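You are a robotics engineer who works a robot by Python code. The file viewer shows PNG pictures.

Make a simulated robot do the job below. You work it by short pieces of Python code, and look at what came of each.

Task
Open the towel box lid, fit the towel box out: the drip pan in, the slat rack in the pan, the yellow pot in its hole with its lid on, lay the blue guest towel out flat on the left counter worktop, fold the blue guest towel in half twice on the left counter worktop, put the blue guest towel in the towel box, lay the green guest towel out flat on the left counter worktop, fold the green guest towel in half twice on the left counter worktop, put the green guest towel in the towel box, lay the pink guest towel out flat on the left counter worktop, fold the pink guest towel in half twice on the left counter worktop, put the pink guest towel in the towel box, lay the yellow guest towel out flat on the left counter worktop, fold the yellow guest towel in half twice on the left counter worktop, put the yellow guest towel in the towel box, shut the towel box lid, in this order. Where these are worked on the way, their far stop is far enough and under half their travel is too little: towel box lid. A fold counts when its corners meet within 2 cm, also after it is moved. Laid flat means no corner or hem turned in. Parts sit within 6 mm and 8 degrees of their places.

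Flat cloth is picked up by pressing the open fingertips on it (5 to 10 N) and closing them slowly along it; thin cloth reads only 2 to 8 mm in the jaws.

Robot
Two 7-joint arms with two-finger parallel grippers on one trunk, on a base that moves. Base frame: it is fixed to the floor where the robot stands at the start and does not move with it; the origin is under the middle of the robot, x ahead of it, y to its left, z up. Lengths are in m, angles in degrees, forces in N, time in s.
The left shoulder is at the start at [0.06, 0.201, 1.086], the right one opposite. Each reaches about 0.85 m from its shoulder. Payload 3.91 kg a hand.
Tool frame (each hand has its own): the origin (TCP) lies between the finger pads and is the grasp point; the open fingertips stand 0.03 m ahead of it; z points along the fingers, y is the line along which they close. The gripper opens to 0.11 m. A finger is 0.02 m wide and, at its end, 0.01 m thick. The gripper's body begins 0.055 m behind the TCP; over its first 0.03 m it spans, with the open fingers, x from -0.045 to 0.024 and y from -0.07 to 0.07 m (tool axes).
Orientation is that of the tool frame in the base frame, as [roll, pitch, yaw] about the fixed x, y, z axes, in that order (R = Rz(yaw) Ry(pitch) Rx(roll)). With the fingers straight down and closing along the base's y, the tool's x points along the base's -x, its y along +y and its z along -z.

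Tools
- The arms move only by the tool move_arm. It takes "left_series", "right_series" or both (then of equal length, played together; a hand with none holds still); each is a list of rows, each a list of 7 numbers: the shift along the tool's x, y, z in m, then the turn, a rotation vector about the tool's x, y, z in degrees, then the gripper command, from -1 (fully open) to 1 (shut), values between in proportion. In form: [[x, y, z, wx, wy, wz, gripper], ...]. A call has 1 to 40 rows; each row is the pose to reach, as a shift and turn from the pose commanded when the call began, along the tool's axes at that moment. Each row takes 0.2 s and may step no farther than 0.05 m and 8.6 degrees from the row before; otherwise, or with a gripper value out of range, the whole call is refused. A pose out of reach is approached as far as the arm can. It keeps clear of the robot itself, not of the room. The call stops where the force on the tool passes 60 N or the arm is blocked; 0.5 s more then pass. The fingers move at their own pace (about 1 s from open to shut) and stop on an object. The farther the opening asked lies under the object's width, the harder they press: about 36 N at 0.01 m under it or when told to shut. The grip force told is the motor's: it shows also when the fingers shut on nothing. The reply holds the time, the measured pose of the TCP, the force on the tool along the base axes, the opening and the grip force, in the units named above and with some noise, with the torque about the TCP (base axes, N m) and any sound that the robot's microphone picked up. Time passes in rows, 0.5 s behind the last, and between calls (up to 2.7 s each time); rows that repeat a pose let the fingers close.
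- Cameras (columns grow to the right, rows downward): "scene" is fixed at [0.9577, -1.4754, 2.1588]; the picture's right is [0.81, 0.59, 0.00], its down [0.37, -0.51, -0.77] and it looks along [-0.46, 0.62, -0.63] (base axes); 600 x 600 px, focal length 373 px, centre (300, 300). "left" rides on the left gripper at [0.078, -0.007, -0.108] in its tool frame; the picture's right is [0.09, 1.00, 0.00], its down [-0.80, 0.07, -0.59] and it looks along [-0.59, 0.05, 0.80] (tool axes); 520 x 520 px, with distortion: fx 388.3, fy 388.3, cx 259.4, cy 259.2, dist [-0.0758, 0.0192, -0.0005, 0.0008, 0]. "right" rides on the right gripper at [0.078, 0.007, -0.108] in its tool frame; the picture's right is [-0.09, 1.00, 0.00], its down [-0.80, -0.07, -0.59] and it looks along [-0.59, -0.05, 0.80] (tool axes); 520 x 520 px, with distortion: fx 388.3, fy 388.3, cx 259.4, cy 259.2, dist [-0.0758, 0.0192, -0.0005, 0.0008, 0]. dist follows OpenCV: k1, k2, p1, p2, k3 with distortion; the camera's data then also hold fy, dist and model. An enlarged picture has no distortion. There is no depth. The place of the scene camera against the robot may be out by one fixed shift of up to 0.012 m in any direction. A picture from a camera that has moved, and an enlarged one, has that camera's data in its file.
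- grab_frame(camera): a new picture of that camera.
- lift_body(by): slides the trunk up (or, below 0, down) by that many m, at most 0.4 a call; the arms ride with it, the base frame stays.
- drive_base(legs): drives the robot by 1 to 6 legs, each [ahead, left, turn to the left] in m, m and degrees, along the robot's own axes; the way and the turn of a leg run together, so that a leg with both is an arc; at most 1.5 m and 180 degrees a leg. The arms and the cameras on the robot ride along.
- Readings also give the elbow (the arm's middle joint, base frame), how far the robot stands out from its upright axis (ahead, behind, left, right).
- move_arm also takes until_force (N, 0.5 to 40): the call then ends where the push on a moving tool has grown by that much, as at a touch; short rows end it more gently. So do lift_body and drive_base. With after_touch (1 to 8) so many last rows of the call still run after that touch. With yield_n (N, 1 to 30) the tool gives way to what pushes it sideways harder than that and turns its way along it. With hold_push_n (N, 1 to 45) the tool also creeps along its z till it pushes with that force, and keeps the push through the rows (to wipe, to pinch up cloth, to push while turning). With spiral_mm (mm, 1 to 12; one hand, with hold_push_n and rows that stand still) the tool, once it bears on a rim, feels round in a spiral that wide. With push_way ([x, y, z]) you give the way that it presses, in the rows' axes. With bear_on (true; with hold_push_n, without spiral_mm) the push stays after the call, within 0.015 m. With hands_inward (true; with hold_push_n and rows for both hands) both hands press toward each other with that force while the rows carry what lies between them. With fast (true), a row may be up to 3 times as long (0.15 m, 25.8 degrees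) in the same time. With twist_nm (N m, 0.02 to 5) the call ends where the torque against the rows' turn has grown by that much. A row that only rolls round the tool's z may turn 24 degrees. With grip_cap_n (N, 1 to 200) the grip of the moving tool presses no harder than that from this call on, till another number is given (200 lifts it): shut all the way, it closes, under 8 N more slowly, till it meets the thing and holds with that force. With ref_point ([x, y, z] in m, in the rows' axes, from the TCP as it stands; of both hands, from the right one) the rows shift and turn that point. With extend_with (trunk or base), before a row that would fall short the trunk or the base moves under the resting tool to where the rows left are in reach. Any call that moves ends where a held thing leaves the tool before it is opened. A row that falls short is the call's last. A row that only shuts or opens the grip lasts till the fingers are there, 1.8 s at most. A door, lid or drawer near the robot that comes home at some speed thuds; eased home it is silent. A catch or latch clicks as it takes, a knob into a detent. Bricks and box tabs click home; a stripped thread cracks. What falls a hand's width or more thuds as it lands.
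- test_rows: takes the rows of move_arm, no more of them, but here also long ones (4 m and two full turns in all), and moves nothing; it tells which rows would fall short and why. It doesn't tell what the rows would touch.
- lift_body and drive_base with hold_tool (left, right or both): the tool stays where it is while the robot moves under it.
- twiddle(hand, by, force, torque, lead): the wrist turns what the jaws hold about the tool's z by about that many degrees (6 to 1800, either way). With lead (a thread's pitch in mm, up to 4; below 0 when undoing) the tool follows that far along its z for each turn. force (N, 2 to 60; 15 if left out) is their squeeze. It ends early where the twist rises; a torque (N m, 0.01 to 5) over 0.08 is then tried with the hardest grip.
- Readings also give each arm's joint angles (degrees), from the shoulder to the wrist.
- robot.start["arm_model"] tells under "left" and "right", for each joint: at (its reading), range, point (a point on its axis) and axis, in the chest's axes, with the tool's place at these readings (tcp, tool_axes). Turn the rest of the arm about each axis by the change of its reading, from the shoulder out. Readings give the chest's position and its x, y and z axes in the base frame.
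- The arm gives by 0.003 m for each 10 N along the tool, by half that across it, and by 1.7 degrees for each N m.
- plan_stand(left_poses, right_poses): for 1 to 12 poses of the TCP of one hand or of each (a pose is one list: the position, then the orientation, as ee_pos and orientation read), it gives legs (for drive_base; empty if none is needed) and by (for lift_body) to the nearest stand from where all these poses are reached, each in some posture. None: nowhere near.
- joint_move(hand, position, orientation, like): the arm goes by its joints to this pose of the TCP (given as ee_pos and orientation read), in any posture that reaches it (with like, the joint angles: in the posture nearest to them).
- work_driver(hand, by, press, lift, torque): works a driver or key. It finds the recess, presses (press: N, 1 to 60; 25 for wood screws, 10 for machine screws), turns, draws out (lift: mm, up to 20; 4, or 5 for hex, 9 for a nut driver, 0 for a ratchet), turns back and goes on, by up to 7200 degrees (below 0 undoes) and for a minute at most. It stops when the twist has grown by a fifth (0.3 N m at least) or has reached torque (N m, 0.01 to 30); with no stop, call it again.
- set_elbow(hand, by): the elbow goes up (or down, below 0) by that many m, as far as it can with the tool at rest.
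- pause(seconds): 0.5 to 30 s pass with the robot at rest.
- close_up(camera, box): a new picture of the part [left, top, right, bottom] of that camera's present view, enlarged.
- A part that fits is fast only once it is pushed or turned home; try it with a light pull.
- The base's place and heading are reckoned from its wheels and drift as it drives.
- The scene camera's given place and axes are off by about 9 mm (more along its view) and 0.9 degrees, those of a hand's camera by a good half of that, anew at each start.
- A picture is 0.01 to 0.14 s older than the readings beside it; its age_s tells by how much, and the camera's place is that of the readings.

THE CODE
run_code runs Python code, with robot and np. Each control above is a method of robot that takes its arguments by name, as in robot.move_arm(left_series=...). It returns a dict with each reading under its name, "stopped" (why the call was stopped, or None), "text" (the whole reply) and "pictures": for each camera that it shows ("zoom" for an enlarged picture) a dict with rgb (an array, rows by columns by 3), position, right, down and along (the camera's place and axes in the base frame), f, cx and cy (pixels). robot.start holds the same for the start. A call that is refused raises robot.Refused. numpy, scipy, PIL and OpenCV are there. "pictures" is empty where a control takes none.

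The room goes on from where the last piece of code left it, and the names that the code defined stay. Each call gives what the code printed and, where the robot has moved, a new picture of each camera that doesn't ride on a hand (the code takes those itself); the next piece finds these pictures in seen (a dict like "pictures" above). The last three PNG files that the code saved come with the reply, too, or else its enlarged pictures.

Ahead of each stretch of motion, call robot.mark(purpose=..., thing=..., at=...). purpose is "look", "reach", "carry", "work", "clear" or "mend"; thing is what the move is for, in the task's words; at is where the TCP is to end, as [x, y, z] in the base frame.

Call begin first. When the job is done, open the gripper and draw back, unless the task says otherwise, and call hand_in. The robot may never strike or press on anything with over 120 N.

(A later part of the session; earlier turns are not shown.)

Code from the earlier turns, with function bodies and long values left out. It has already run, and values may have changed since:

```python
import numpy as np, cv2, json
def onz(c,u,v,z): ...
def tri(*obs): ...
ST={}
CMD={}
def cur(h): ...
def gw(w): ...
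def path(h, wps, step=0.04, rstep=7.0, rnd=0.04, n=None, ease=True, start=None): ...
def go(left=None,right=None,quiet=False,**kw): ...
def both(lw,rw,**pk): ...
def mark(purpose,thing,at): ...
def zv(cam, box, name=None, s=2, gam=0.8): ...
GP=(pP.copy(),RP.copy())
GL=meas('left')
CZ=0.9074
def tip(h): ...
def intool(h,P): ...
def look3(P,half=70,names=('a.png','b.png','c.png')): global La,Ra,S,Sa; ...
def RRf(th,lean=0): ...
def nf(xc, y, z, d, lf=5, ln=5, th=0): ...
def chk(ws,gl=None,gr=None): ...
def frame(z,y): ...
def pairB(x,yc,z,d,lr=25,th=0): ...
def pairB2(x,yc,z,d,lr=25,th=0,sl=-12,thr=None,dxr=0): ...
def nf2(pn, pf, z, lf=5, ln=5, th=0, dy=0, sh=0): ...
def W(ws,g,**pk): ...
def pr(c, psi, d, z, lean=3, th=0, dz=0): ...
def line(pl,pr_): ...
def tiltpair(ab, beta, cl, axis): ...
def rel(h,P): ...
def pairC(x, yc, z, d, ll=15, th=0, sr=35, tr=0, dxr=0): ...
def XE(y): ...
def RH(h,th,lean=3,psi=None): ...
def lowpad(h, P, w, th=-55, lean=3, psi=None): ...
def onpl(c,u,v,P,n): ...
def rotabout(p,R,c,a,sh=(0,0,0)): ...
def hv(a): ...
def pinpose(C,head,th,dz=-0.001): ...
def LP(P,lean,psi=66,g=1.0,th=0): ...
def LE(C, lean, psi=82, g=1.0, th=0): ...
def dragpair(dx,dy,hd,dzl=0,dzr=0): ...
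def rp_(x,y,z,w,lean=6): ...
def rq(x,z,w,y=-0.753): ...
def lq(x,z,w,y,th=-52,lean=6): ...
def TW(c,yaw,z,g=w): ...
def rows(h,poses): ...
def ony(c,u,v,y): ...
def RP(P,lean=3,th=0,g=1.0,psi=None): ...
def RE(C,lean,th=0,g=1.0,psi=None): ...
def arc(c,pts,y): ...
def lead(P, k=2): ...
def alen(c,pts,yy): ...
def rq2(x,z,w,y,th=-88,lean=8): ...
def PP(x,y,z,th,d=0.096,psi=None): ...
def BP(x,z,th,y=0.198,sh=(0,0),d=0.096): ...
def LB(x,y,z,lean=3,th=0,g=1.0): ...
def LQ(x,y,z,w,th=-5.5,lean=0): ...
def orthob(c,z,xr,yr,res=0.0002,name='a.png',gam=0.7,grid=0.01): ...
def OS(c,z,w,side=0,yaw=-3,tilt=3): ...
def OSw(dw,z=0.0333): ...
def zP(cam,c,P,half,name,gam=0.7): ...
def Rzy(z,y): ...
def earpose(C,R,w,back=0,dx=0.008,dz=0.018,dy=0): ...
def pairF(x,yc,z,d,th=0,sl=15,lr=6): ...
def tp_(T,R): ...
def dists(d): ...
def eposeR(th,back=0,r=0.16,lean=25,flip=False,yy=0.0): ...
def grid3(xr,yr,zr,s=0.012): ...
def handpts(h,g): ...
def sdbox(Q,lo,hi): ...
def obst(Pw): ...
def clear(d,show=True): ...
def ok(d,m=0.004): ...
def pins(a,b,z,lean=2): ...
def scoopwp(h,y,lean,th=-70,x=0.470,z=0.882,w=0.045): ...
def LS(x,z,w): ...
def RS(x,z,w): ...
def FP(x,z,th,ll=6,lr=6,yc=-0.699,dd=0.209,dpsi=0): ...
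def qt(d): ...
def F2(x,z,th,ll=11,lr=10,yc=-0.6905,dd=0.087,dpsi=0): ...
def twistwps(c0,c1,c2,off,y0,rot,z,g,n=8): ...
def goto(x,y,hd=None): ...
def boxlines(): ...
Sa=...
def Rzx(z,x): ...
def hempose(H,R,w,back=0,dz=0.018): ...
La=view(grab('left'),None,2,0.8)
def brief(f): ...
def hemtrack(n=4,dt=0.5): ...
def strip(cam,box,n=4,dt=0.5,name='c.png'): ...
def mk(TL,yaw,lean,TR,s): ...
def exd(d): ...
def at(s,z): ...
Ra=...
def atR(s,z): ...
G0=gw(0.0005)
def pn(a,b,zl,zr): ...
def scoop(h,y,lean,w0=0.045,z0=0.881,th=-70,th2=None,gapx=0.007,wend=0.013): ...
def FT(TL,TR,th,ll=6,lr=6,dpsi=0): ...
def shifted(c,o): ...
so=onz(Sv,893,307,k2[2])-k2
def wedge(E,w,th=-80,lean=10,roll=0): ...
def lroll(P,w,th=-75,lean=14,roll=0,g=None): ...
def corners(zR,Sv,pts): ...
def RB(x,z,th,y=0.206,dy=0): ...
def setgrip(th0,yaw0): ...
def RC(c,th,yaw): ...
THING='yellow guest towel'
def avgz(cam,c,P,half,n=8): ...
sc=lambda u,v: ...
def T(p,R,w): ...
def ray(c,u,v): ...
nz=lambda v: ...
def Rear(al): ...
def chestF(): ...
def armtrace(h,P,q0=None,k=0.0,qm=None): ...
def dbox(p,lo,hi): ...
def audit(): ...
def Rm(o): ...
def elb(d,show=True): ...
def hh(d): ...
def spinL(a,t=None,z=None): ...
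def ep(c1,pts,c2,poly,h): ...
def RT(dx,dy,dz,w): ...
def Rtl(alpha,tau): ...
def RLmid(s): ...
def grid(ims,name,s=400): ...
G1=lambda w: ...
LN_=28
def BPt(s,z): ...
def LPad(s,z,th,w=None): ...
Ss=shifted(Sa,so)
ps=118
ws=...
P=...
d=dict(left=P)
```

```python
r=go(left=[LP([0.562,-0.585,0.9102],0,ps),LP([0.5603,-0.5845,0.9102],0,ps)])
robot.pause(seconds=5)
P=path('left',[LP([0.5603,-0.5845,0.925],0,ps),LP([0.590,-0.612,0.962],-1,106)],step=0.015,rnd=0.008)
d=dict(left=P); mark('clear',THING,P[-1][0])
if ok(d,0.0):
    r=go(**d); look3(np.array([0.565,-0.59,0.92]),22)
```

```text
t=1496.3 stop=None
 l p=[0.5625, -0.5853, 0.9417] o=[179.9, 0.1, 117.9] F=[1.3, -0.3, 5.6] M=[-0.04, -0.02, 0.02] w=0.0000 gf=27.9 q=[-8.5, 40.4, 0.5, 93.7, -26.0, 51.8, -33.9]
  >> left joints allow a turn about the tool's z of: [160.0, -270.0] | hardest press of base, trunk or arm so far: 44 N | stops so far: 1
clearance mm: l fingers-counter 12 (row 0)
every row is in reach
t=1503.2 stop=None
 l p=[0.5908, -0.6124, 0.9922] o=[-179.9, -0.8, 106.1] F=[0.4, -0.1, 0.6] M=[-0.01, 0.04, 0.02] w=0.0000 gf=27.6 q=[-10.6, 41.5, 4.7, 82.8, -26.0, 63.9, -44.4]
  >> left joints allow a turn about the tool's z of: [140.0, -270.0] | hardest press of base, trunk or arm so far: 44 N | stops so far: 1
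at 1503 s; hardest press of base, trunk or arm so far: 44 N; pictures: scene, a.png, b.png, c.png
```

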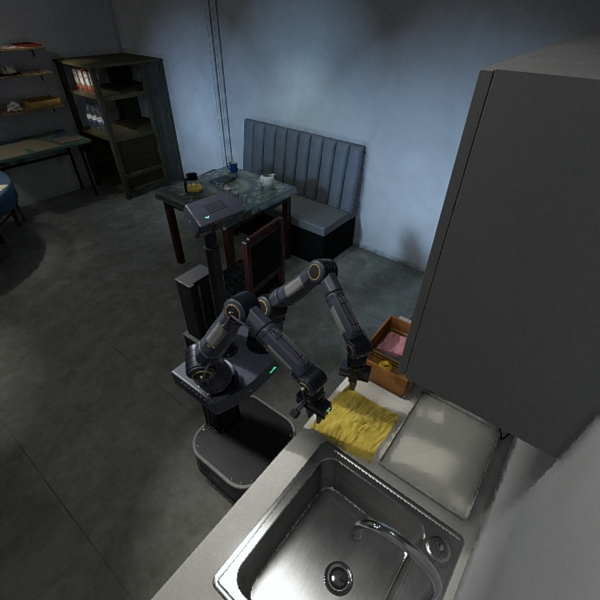

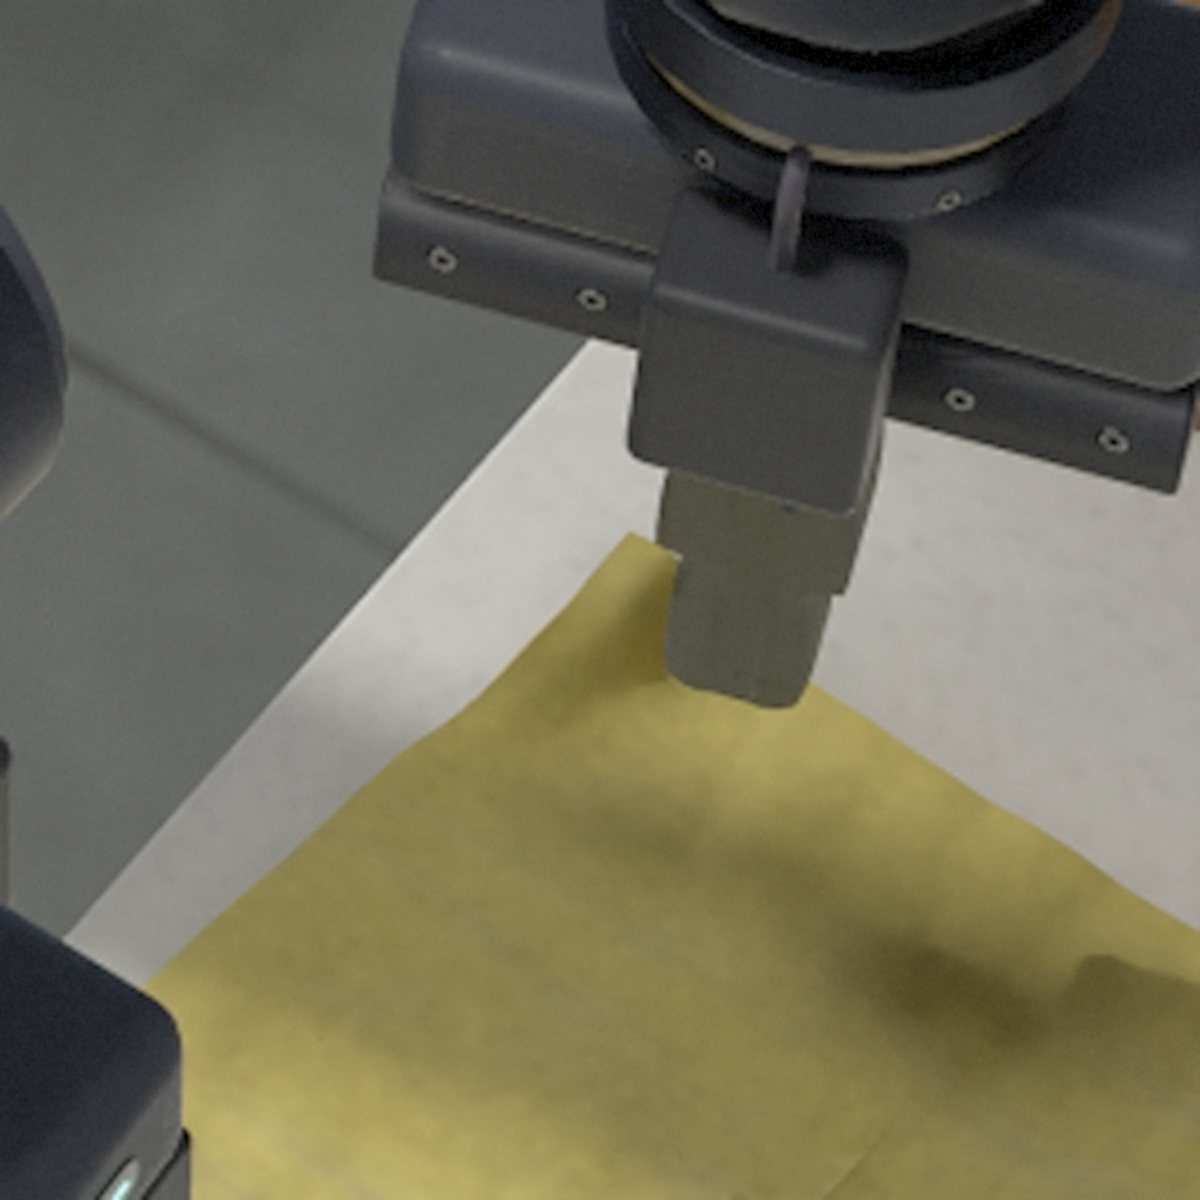

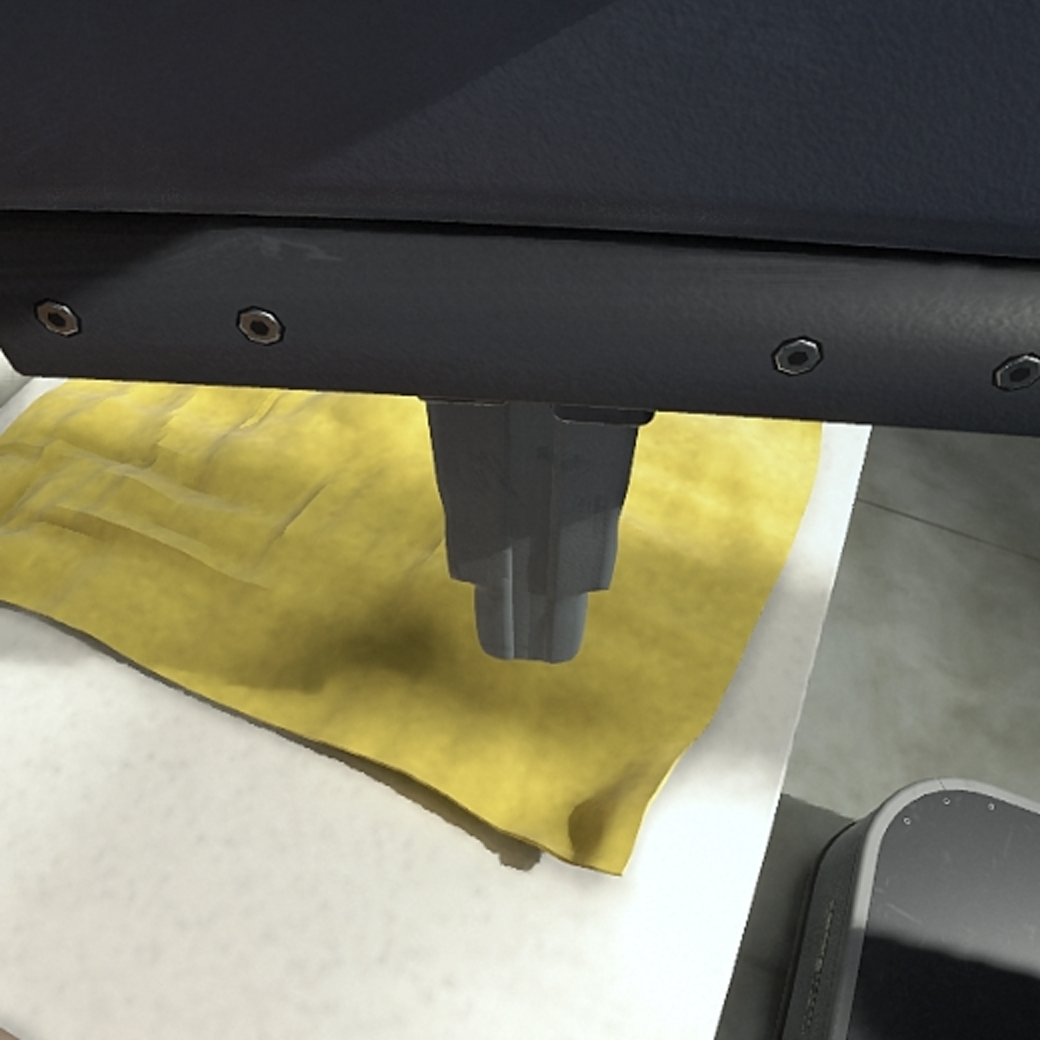

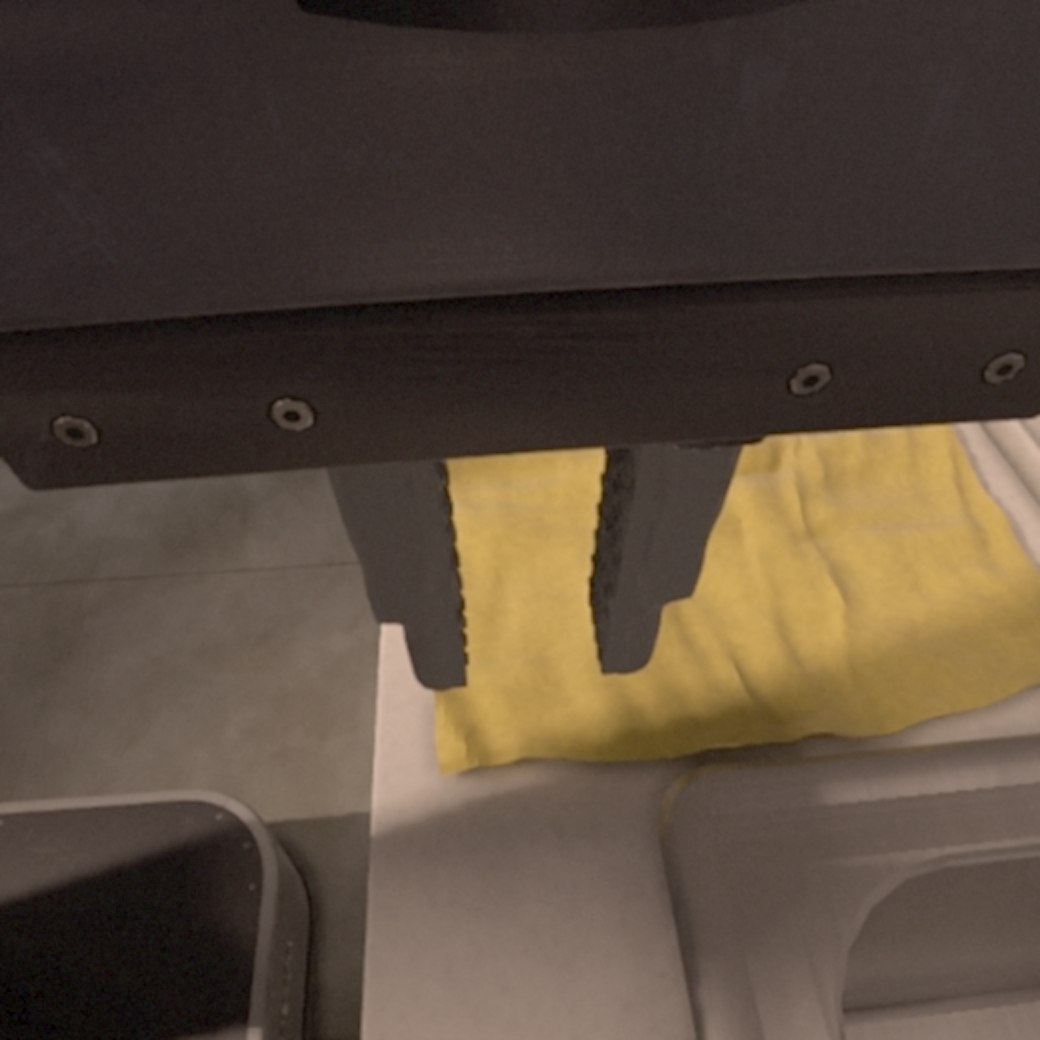

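```python
print(audit())
print({k:v for k,v in ST.items() if k not in ('pictures','text')})
look3([0.665,-0.696,0.91],70)
```

```text
{'RLf': {'pairC'}}
{'stopped': None, 't': 1503.2, 'left_ee_pos': [0.5908, -0.6124, 0.9922], 'left_orientation': [-179.9, -0.8, 106.1], 'left_contact_force': [0.4, -0.1, 0.6], 'left_moment': [-0.01, 0.04, 0.02], 'left_width': 0.0, 'left_gripper_force': 27.6, 'left_joint angles': [-10.6, 41.5, 4.7, 82.8, -26.0, 63.9, -44.4], 'left_elbow': [0.346, -0.479, 1.338], 'right_ee_pos': [0.5625, -0.8404, 1.0445], 'right_orientation': [179.9, 6.1, -92.2], 'right_contact_force': [0.1, 0.5, -0.2], 'right_moment': [-0.06, 0.03, 0.0], 'right_width': 0.0259, 'right_gripper_force': 0.0, 'right_joint angles': [-48.3, 45.4, -53.5, 84.4, 22.9, 67.4, -94.8], 'right_elbow': [0.273, -0.84, 1.371], 'trunk travel left (down, up)': [-0.531, 0.059], 'robot x, y, heading': [0.0551, -0.7167, -1.8], 'stands out': [0.59, 0.29, 0.32, 0.3], 'chest position': [0.0593, -0.7182, 1.0863], 'chest axes': [[0.9994, -0.0355, -0.0023], [0.0355, 0.9994, -0.0003], [0.0023, 0.0002, 1.0]], 'arm_model': {'left': {'at': [15.02, 27.02, 0.02, 67.4, -19.59, 80.67, -12.67], 'range': [[-129.0, 129.0], [-84.0, 118.0], [-147.0, 147.0], [2.0, 152.0], [-164.0, 164.0], [-115.0, 115.0], [-172.0, 172.0]], 'point': [[0.0581, 0.1461, -0.1508], [0.0577, 0.2012, 0.0004], [0.1021, 0.2434, 0.0812], [0.2055, 0.3418, 0.2699], [0.3017, 0.3634, 0.254], [0.5061, 0.4093, 0.2203], [0.5063, 0.4093, 0.1503]], 'axis': [[-0.002, 0.3428, 0.9394], [-0.2585, 0.9073, -0.3316], [-0.4372, -0.416, -0.7974], [-0.2582, 0.9073, -0.3317], [-0.9634, -0.2161, 0.1589], [-0.219, 0.9757, -0.0007], [-0.0033, -0.0001, 1.0]], 'slides': [False, False, False, False, False, False, False], 'tcp': [0.5068, 0.4093, 0.0153], 'tool_axes': [[-1.0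, 0.0003, -0.0033], [0.0003, 1.0, 0.0001], [0.0033, 0.0001, -1.0]]}, 'right': {'at': [-0.8, 28.0, -22.04, 88.94, -10.46, 58.78, -13.56], 'range': [[-129.0, 129.0], [-84.0, 118.0], [-147.0, 147.0], [2.0, 152.0], [-164.0, 164.0], [-115.0, 115.0], [-172.0, 172.0]], 'point': [[0.0581, -0.1464, -0.1509], [0.0577, -0.2016, 0.0003], [0.1052, -0.2317, 0.0847], [0.2158, -0.3019, 0.2817], [0.299, -0.3216, 0.2302], [0.4758, -0.3636, 0.1206], [0.4759, -0.3637, 0.0506]], 'axis': [[0.002, 0.343, -0.9393], [-0.0147, 0.9392, 0.343], [0.4677, -0.2967, 0.8326], [0.318, 0.9354, 0.1547], [0.8332, -0.1978, -0.5164], [0.2306, 0.9731, -0.0007], [0.0021, -0.0013, -1.0]], 'slides': [False, False, False, False, False, False, False], 'tcp': [0.4762, -0.3638, -0.0844], 'tool_axes': [[-1.0, -0.004, -0.0021], [-0.004, 1.0, -0.0013], [0.0021, -0.0013, -1.0]]}}, "left joints allow a turn about the tool's z of": [140.0, -270.0], "right joints allow a turn about the tool's z of": [290.0, -110.0], 'stopped in row 8 (left hand)': "the force on the tool changed by as much as was asked; the commanded pose now lies on the row's line, as far along as the tool got", 'stopped in row 5 (left hand)': "the force on the tool changed by as much as was asked; the commanded pose now lies on the row's line, as far along as the tool got", 'stopped in row 10 (left hand)': "the force on the tool changed by as much as was asked; the commanded pose now lies on the row's line, as far along as the tool got", 'stopped in row 5 (right hand)': "the force on the tool changed by as much as was asked; the commanded pose now lies on the row's line, as far along as the tool got", 'left_mean force': [0.67, 0.51, 0.6], 'right_mean force': [-0.24, 0.91, -0.67], 'stopped in row 8 (right hand)': "the force on the tool changed by as much as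 was asked; the commanded pose now lies on the row's line, as far along as the tool got", 'stopped in row 6 (left hand)': "the force on the tool changed by as much as was asked; the commanded pose now lies on the row's line, as far along as the tool got", 'stopped in row 4 (right hand)': "the force on the tool changed by as much as was asked; the commanded pose now lies on the row's line, as far along as the tool got", 'stopped in row 4 (left hand)': "the force on the tool changed by as much as was asked; the commanded pose now lies on the row's line, as far along as the tool got", 'stopped in row 3 (left hand)': "the force on the tool changed by as much as was asked; the commanded pose now lies on the row's line, as far along as the tool got", 'stopped in row 6 (right hand)': "the force on the tool changed by as much as was asked; the commanded pose now lies on the row's line, as far along as the tool got", 'left hand out of reach, approached as far as the arm can': "row 2 (row 2: the arm would meet the robot's body; short by 0.006 m and 1.0 degrees)", 'stopped in row 9 (left hand)': "the force on the tool changed by as much as was asked; the commanded pose now lies on the row's line, as far along as the tool got", 'heard': 'thud', 'the left forearm leant on something, up to 57 N': '', 'hardest press of base, trunk or arm so far': '44 N', 'stops so far': 1, 'stopped in row 7 (left hand)': 'the arm was blocked; the commanded pose is now the measured one'}
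at 1503 s; hardest press of base, trunk or arm so far: 44 N; pictures: a.png, b.png, c.png
```

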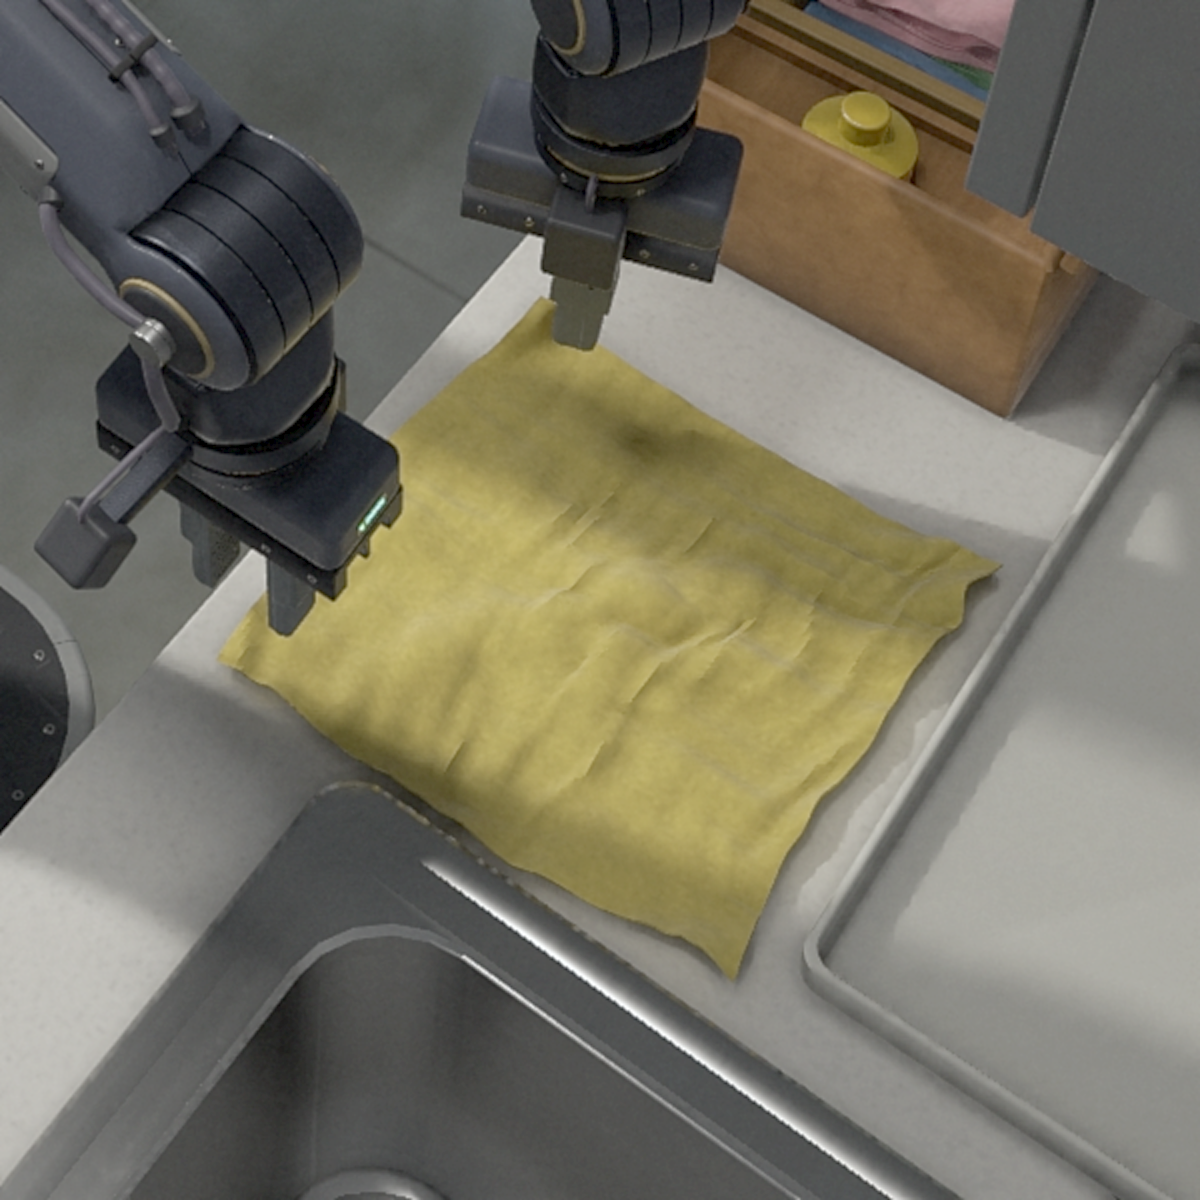

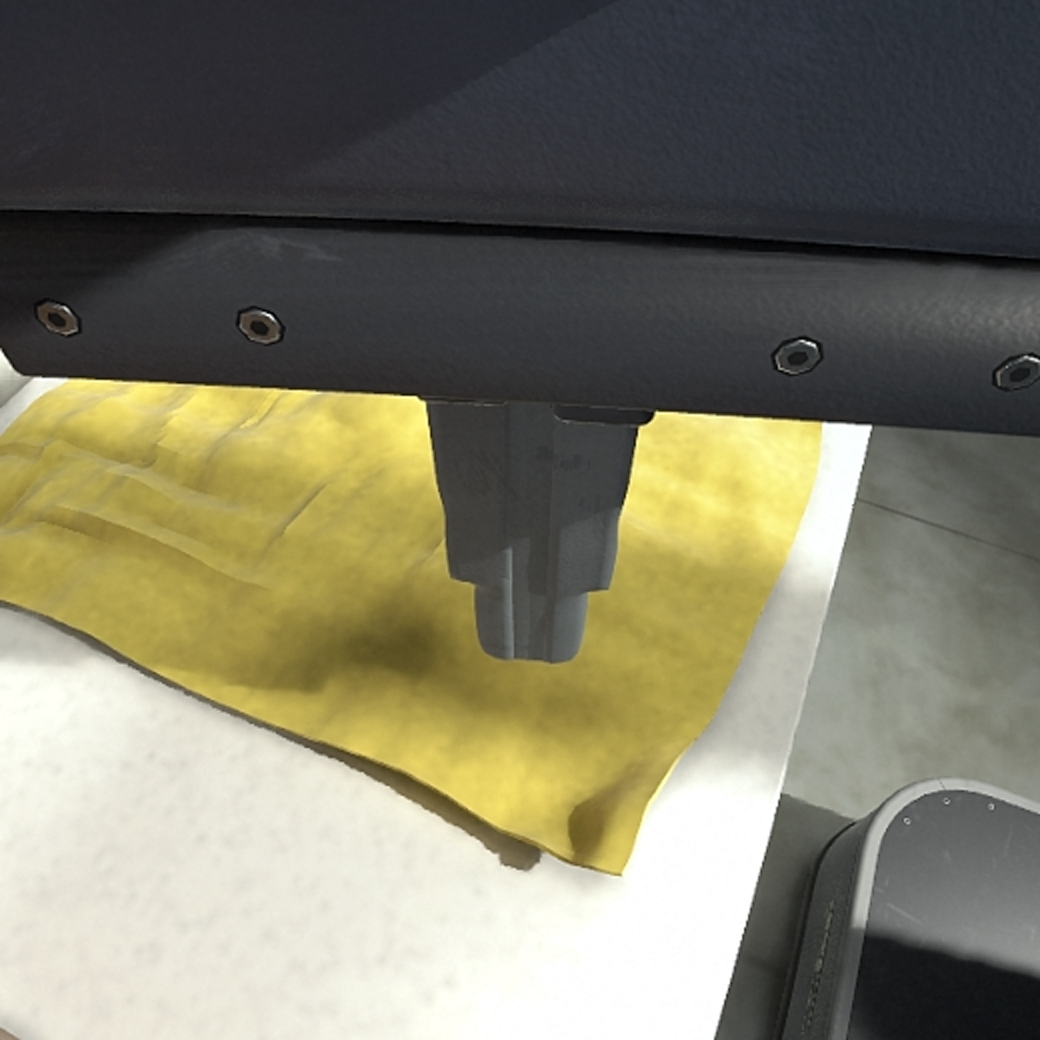

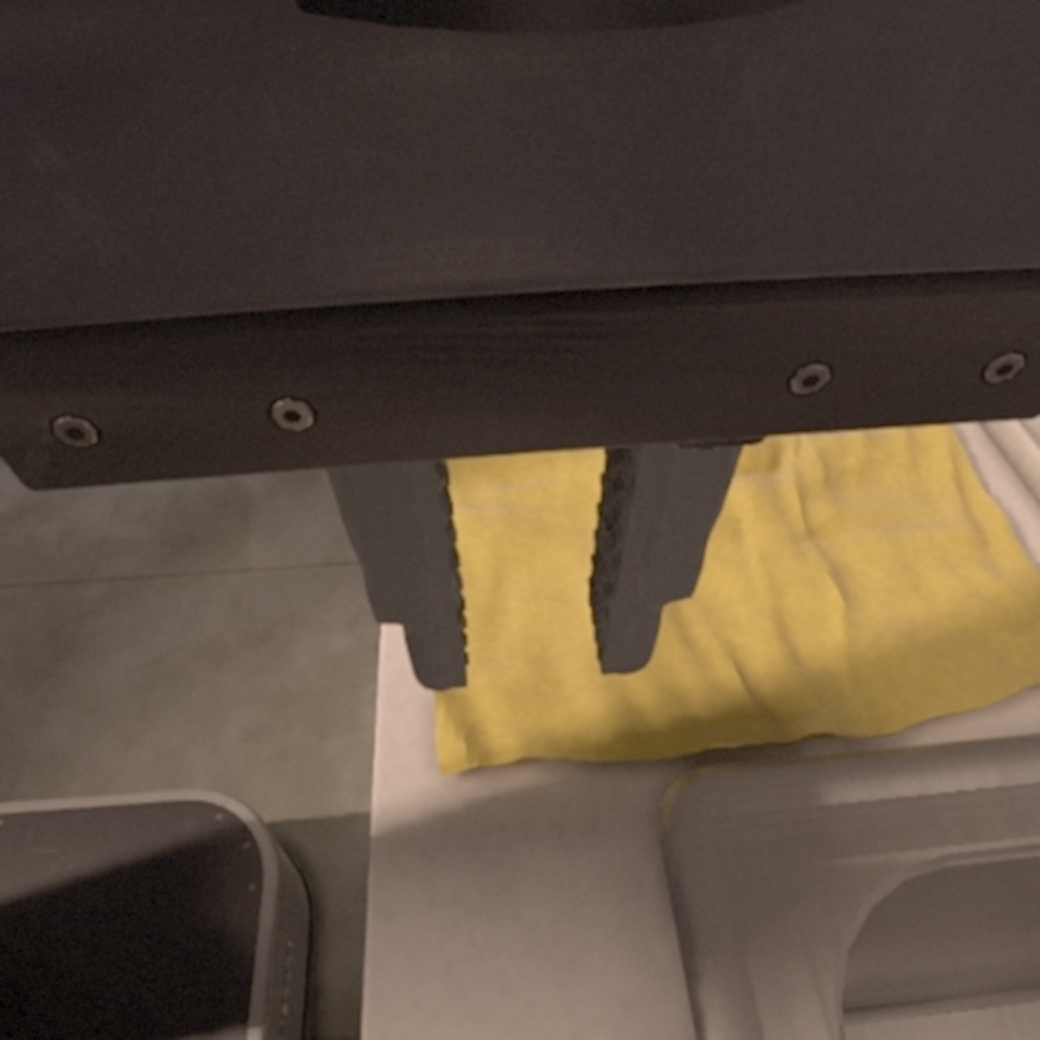

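```python
print(so)
Ss=shifted(Sa,so)
print('NL',tri((La,622,874),(Ss,541,297)))
print('NR',tri((Ra,442,772),(Ss,219,658)))
for n,(u,v) in dict(NL=(541,297),NR=(219,658),FL=(1001,566),FR=(735,979)).items():
    print(n,onz(Ss,u,v,0.911).round(4),onz(Sa,u,v,0.911).round(4))
print('NR r',onz(Ra,442,772,0.911))
print('edge',[onz(La,u,v,CZ).round(4) for u,v in [(868,430),(782,795),(716,1036)]],[onz(Ra,u,v,CZ).round(4) for u,v in [(381,630),(372,800),(362,1030)]], XE(-0.58),XE(-0.82))
print('hem',[onz(La,u,v,0.911).round(4) for u,v in [(822,424),(805,520),(765,602),(730,690),(705,730),(660,785)]])
print('ledge',[onz(La,u,v,0.911).round(4) for u,v in [(0,602),(130,660),(300,735),(420,780),(540,847)]])
print('redge',[onz(Ra,u,v,0.911).round(4) for u,v in [(520,760),(650,757),(800,737),(940,720),(1038,688)]])
print(pn(0,0,0.91,0.91))
print(cur('left'),cur('right'))
```

```text
[0.0076 0.0004 0.    ]
NL (array([ 0.5565, -0.5799,  0.9248]), [0.0005, 0.0005])
NR (array([ 0.5357, -0.8141,  0.9047]), [0.0022, 0.0022])
NL [ 0.5515 -0.57    0.911 ] [ 0.5591 -0.5696  0.911 ]
NR [ 0.5377 -0.8198  0.911 ] [ 0.5453 -0.8194  0.911 ]
FL [ 0.7912 -0.5758  0.911 ] [ 0.7988 -0.5754  0.911 ]
FR [ 0.7848 -0.8143  0.911 ] [ 0.7923 -0.8139  0.911 ]
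NR r [ 0.5365 -0.8147  0.911 ]
edge [array([ 0.5174, -0.7497,  0.9074]), array([ 0.5237, -0.6155,  0.9074]), array([ 0.5271, -0.5588,  0.9074])] [array([ 0.5169, -0.7532,  0.9074]), array([ 0.5131, -0.8197,  0.9074]), array([ 0.5097, -0.8849,  0.9074])] 0.52786 0.51778
hem [array([ 0.5335, -0.7427,  0.911 ]), array([ 0.5328, -0.7002,  0.911 ]), array([ 0.5391, -0.667 ,  0.911 ]), array([ 0.5428, -0.6369,  0.911 ]), array([ 0.5465, -0.6238,  0.911 ]), array([ 0.5536, -0.606 ,  0.911 ])]
ledge [array([ 0.745 , -0.5867,  0.911 ]), array([ 0.6973, -0.586 ,  0.911 ]), array([ 0.6429, -0.5851,  0.911 ]), array([ 0.6094, -0.5859,  0.911 ]), array([ 0.5762, -0.5817,  0.911 ])]
redge [array([ 0.5621, -0.814 ,  0.911 ]), array([ 0.6046, -0.819 ,  0.911 ]), array([ 0.6562, -0.8195,  0.911 ]), array([ 0.7065, -0.8209,  0.911 ]), array([ 0.7479, -0.8148,  0.911 ])]
Traceback (most recent call last):
  File "code752", line 12, in <module>
    print(pn(0,0,0.91,0.91))
          ~~^^^^^^^^^^^^^^^
  File "code577", line 4, in pn
    def pn(a,b,zl,zr): return (LP([a[0],a[1],zl],2,psi=PS,g=G0),RP([b[0],b[1],zr],2,g=G0))
                                   ~^^^
TypeError: 'int' object is not subscriptable
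at 1503 s; hardest press of base, trunk or arm so far: 44 N; pictures: none, as the robot has not moved
```

```python
print(G0,GL,GP,gw(0.0),gw(0.003),CMD.keys() if isinstance(CMD,dict) else CMD)
lw=[LP([0.590,-0.612,0.935],1,106,g=G0),LP([0.590,-0.612,0.9102],2,106,g=G0)]
rw=[RP([0.580,-0.790,0.945],2,g=G0),RP([0.583,-0.785,0.9088],2,g=G0)]
d=both(lw,rw,step=0.016)
print(ok(d),elb(d),hh(d),len(d['left']))
```

```text
0.990909090909091 (array([1.0311, 0.3411, 0.9018]), array([[-0.896 ,  0.0332,  0.4428],
       [ 0.0297,  0.9995, -0.0147],
       [-0.4431,  0.    , -0.8965]])) (array([0.9025, 0.463 , 0.892 ]), array([[-0.9991,  0.0414,  0.    ],
       [ 0.0414,  0.9991,  0.    ],
       [ 0.    ,  0.    , -1.    ]])) 1.0 0.9454545454545454 dict_keys(['left'])
clearance mm: l fingers-counter 2 (row 9), r fingers-counter 1 (row 9)
every row is in reach
left arm clear 112 mm (box, row 9) q end [ -8.  45.   3.  86. -25.  54. -46.] elbow [array([ 0.36, -0.47,  1.32]), array([ 0.36, -0.48,  1.32])]
right arm clear 181 mm (counter, row 9) q end [-31.  53. -20.  81.  -2.  53. -71.] elbow [array([ 0.32, -0.78,  1.31]), array([ 0.34, -0.87,  1.33])]
hands apart 69 mm (row 9)
True True True 10
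at 1503 s; hardest press of base, trunk or arm so far: 44 N; pictures: scene
```

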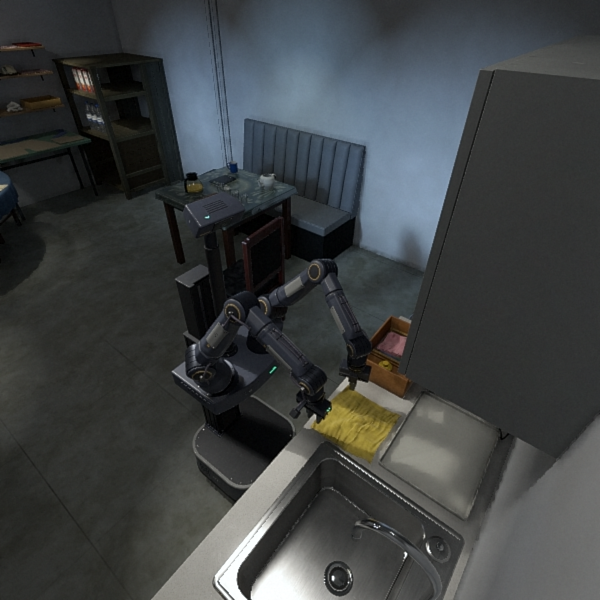

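```python
lw=[LP([0.590,-0.612,0.935],1,106,g=1.0),LP([0.590,-0.612,0.9102],2,106,g=1.0)]
rw=[RP([0.580,-0.790,0.945],2,g=1.0),RP([0.583,-0.785,0.9088],2,g=1.0)]
d=both(lw,rw,step=0.016)
d['right']=[(p,R,1.0) for p,R,g in d['right']]
mark('reach',THING,[0.583,-0.785,0.939])
r=go(**d)
look3([0.62,-0.696,0.91],70)
```

```text
t=1505.5 stop=None
 l p=[0.5906, -0.6103, 0.9417] o=[179.8, 2.0, 106.1] F=[1.0, -0.3, 3.9] M=[0.01, 0.01, 0.02] w=0.0000 gf=27.8 q=[-7.5, 44.8, 4.4, 86.6, -26.4, 54.2, -44.7]
 r p=[0.5829, -0.7862, 0.9409] o=[-179.9, 2.1, -92.1] F=[0.3, -0.4, 5.7] M=[-0.17, 0.01, 0.01] w=0.0000 gf=28.0 q=[-46.1, 60.4, -47.4, 81.9, 27.2, 57.0, -90.7]
  >> left joints allow a turn about the tool's z of: [150.0, -250.0] | right joints allow a turn about the tool's z of: [280.0, -130.0] | hardest press of base, trunk or arm so far: 44 N | stops so far: 1
at 1506 s; hardest press of base, trunk or arm so far: 44 N; pictures: scene, a.png, b.png, c.png
```

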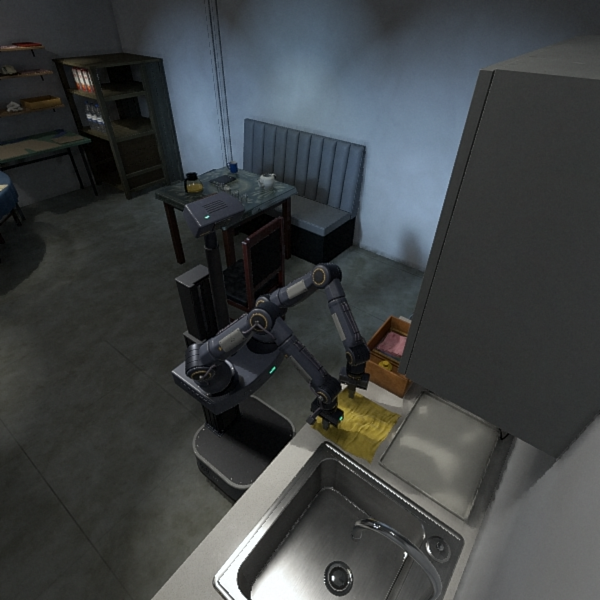

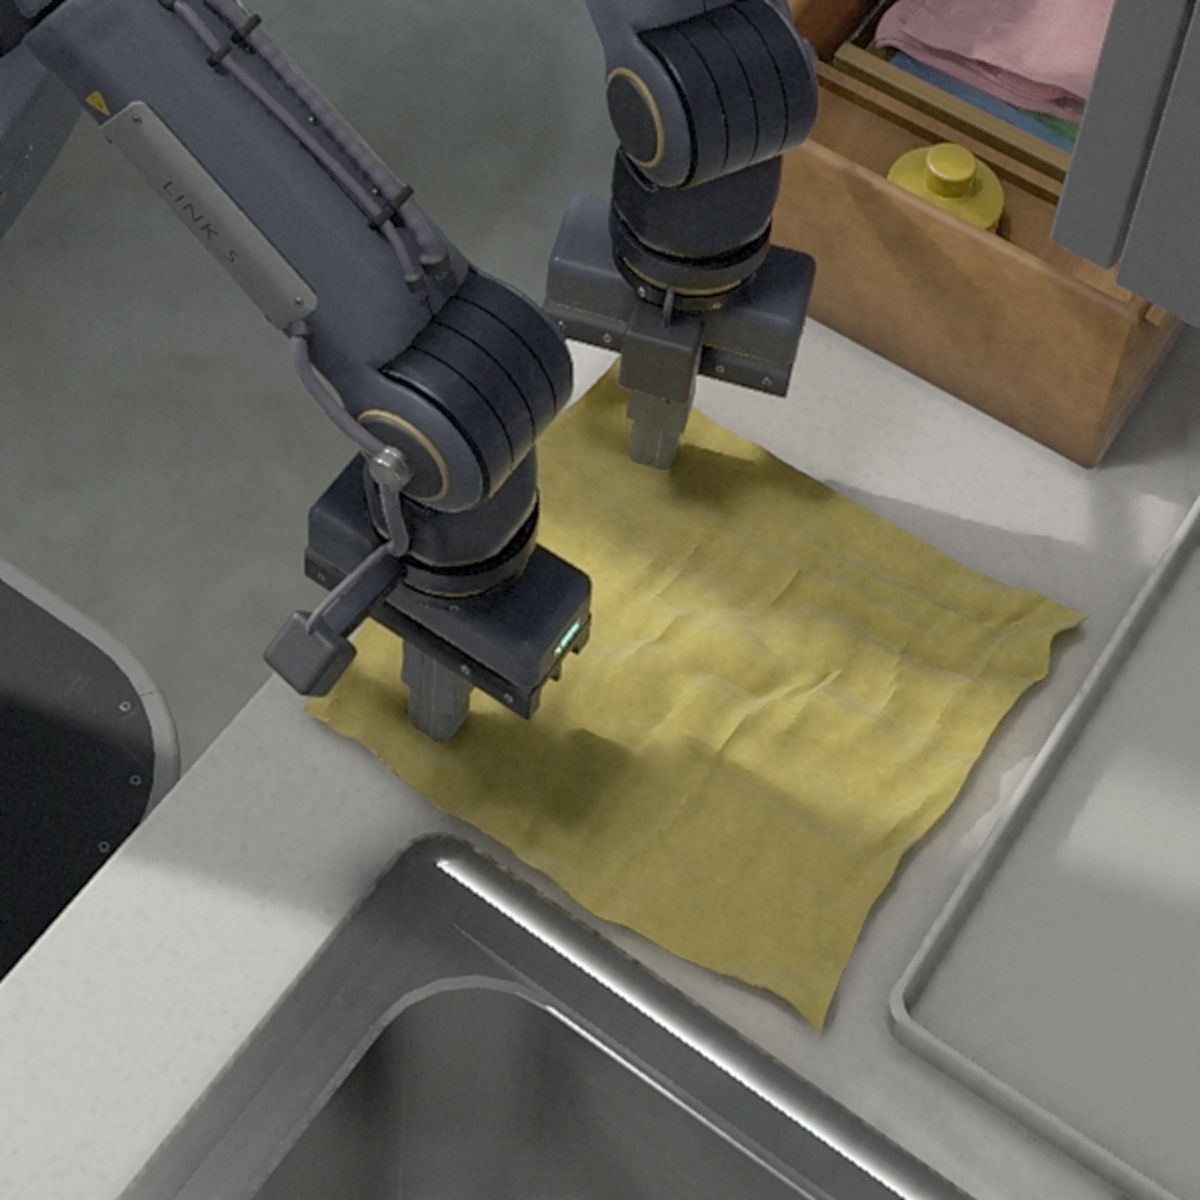

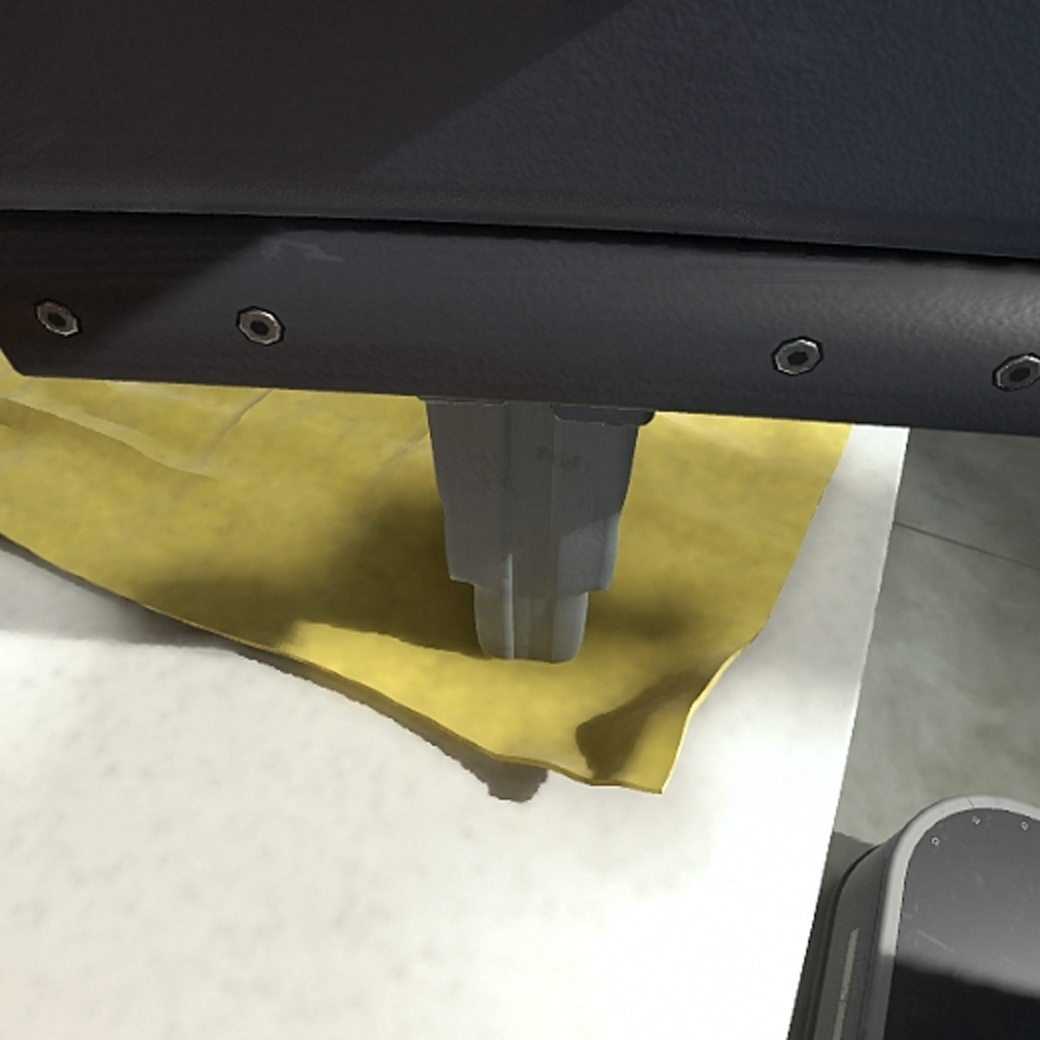

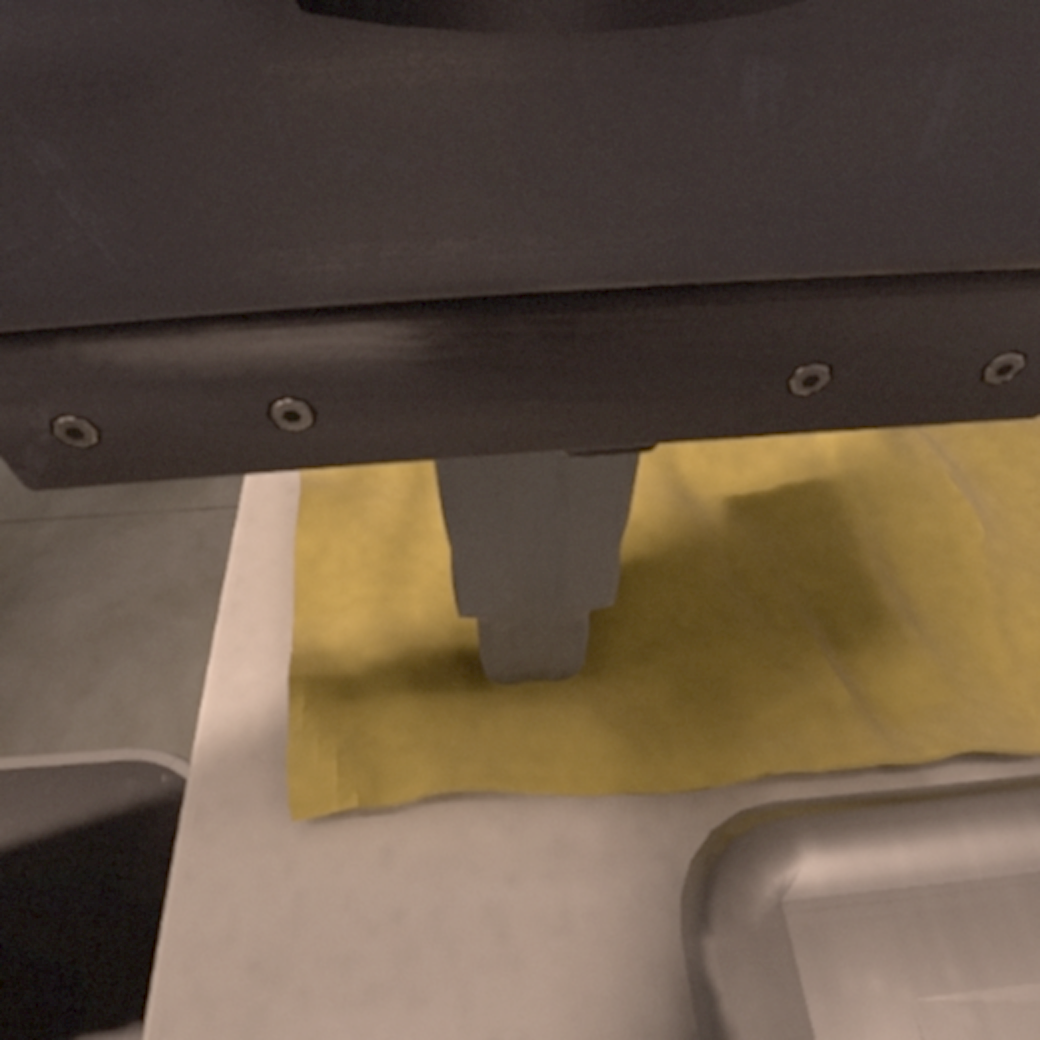

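```python
lw=[LP([0.5405,-0.6115,0.9102],2,106,g=1.0)]
rw=[RP([0.5365,-0.7845,0.9091],2,g=1.0)]
d=both(lw,rw,step=0.008)
print(ok(d),len(d['left']))
mark('work',THING,[0.5365,-0.7845,0.939])
r=go(**d)
look3([0.60,-0.696,0.91],70)
```

```text
clearance mm: l fingers-counter 2 (row 0), r fingers-counter 1 (row 0)
every row is in reach
True 8
t=1507.6 stop=None
 l p=[0.5415, -0.6103, 0.9417] o=[179.7, 2.0, 106.1] F=[1.3, -0.1, 5.1] M=[0.04, 0.0, 0.01] w=0.0000 gf=28.1 q=[-9.1, 39.1, 3.7, 98.3, -27.5, 49.0, -40.6]
 r p=[0.5377, -0.7852, 0.941] o=[-179.9, 2.1, -92.2] F=[1.5, 0.6, 4.8] M=[-0.09, 0.06, 0.01] w=0.0000 gf=27.5 q=[-51.7, 56.3, -48.5, 92.9, 27.6, 51.8, -91.4]
  >> left joints allow a turn about the tool's z of: [150.0, -250.0] | right joints allow a turn about the tool's z of: [290.0, -140.0] | hardest press of base, trunk or arm so far: 44 N | stops so far: 1
at 1508 s; hardest press of base, trunk or arm so far: 44 N; pictures: scene, a.png, b.png, c.png
```

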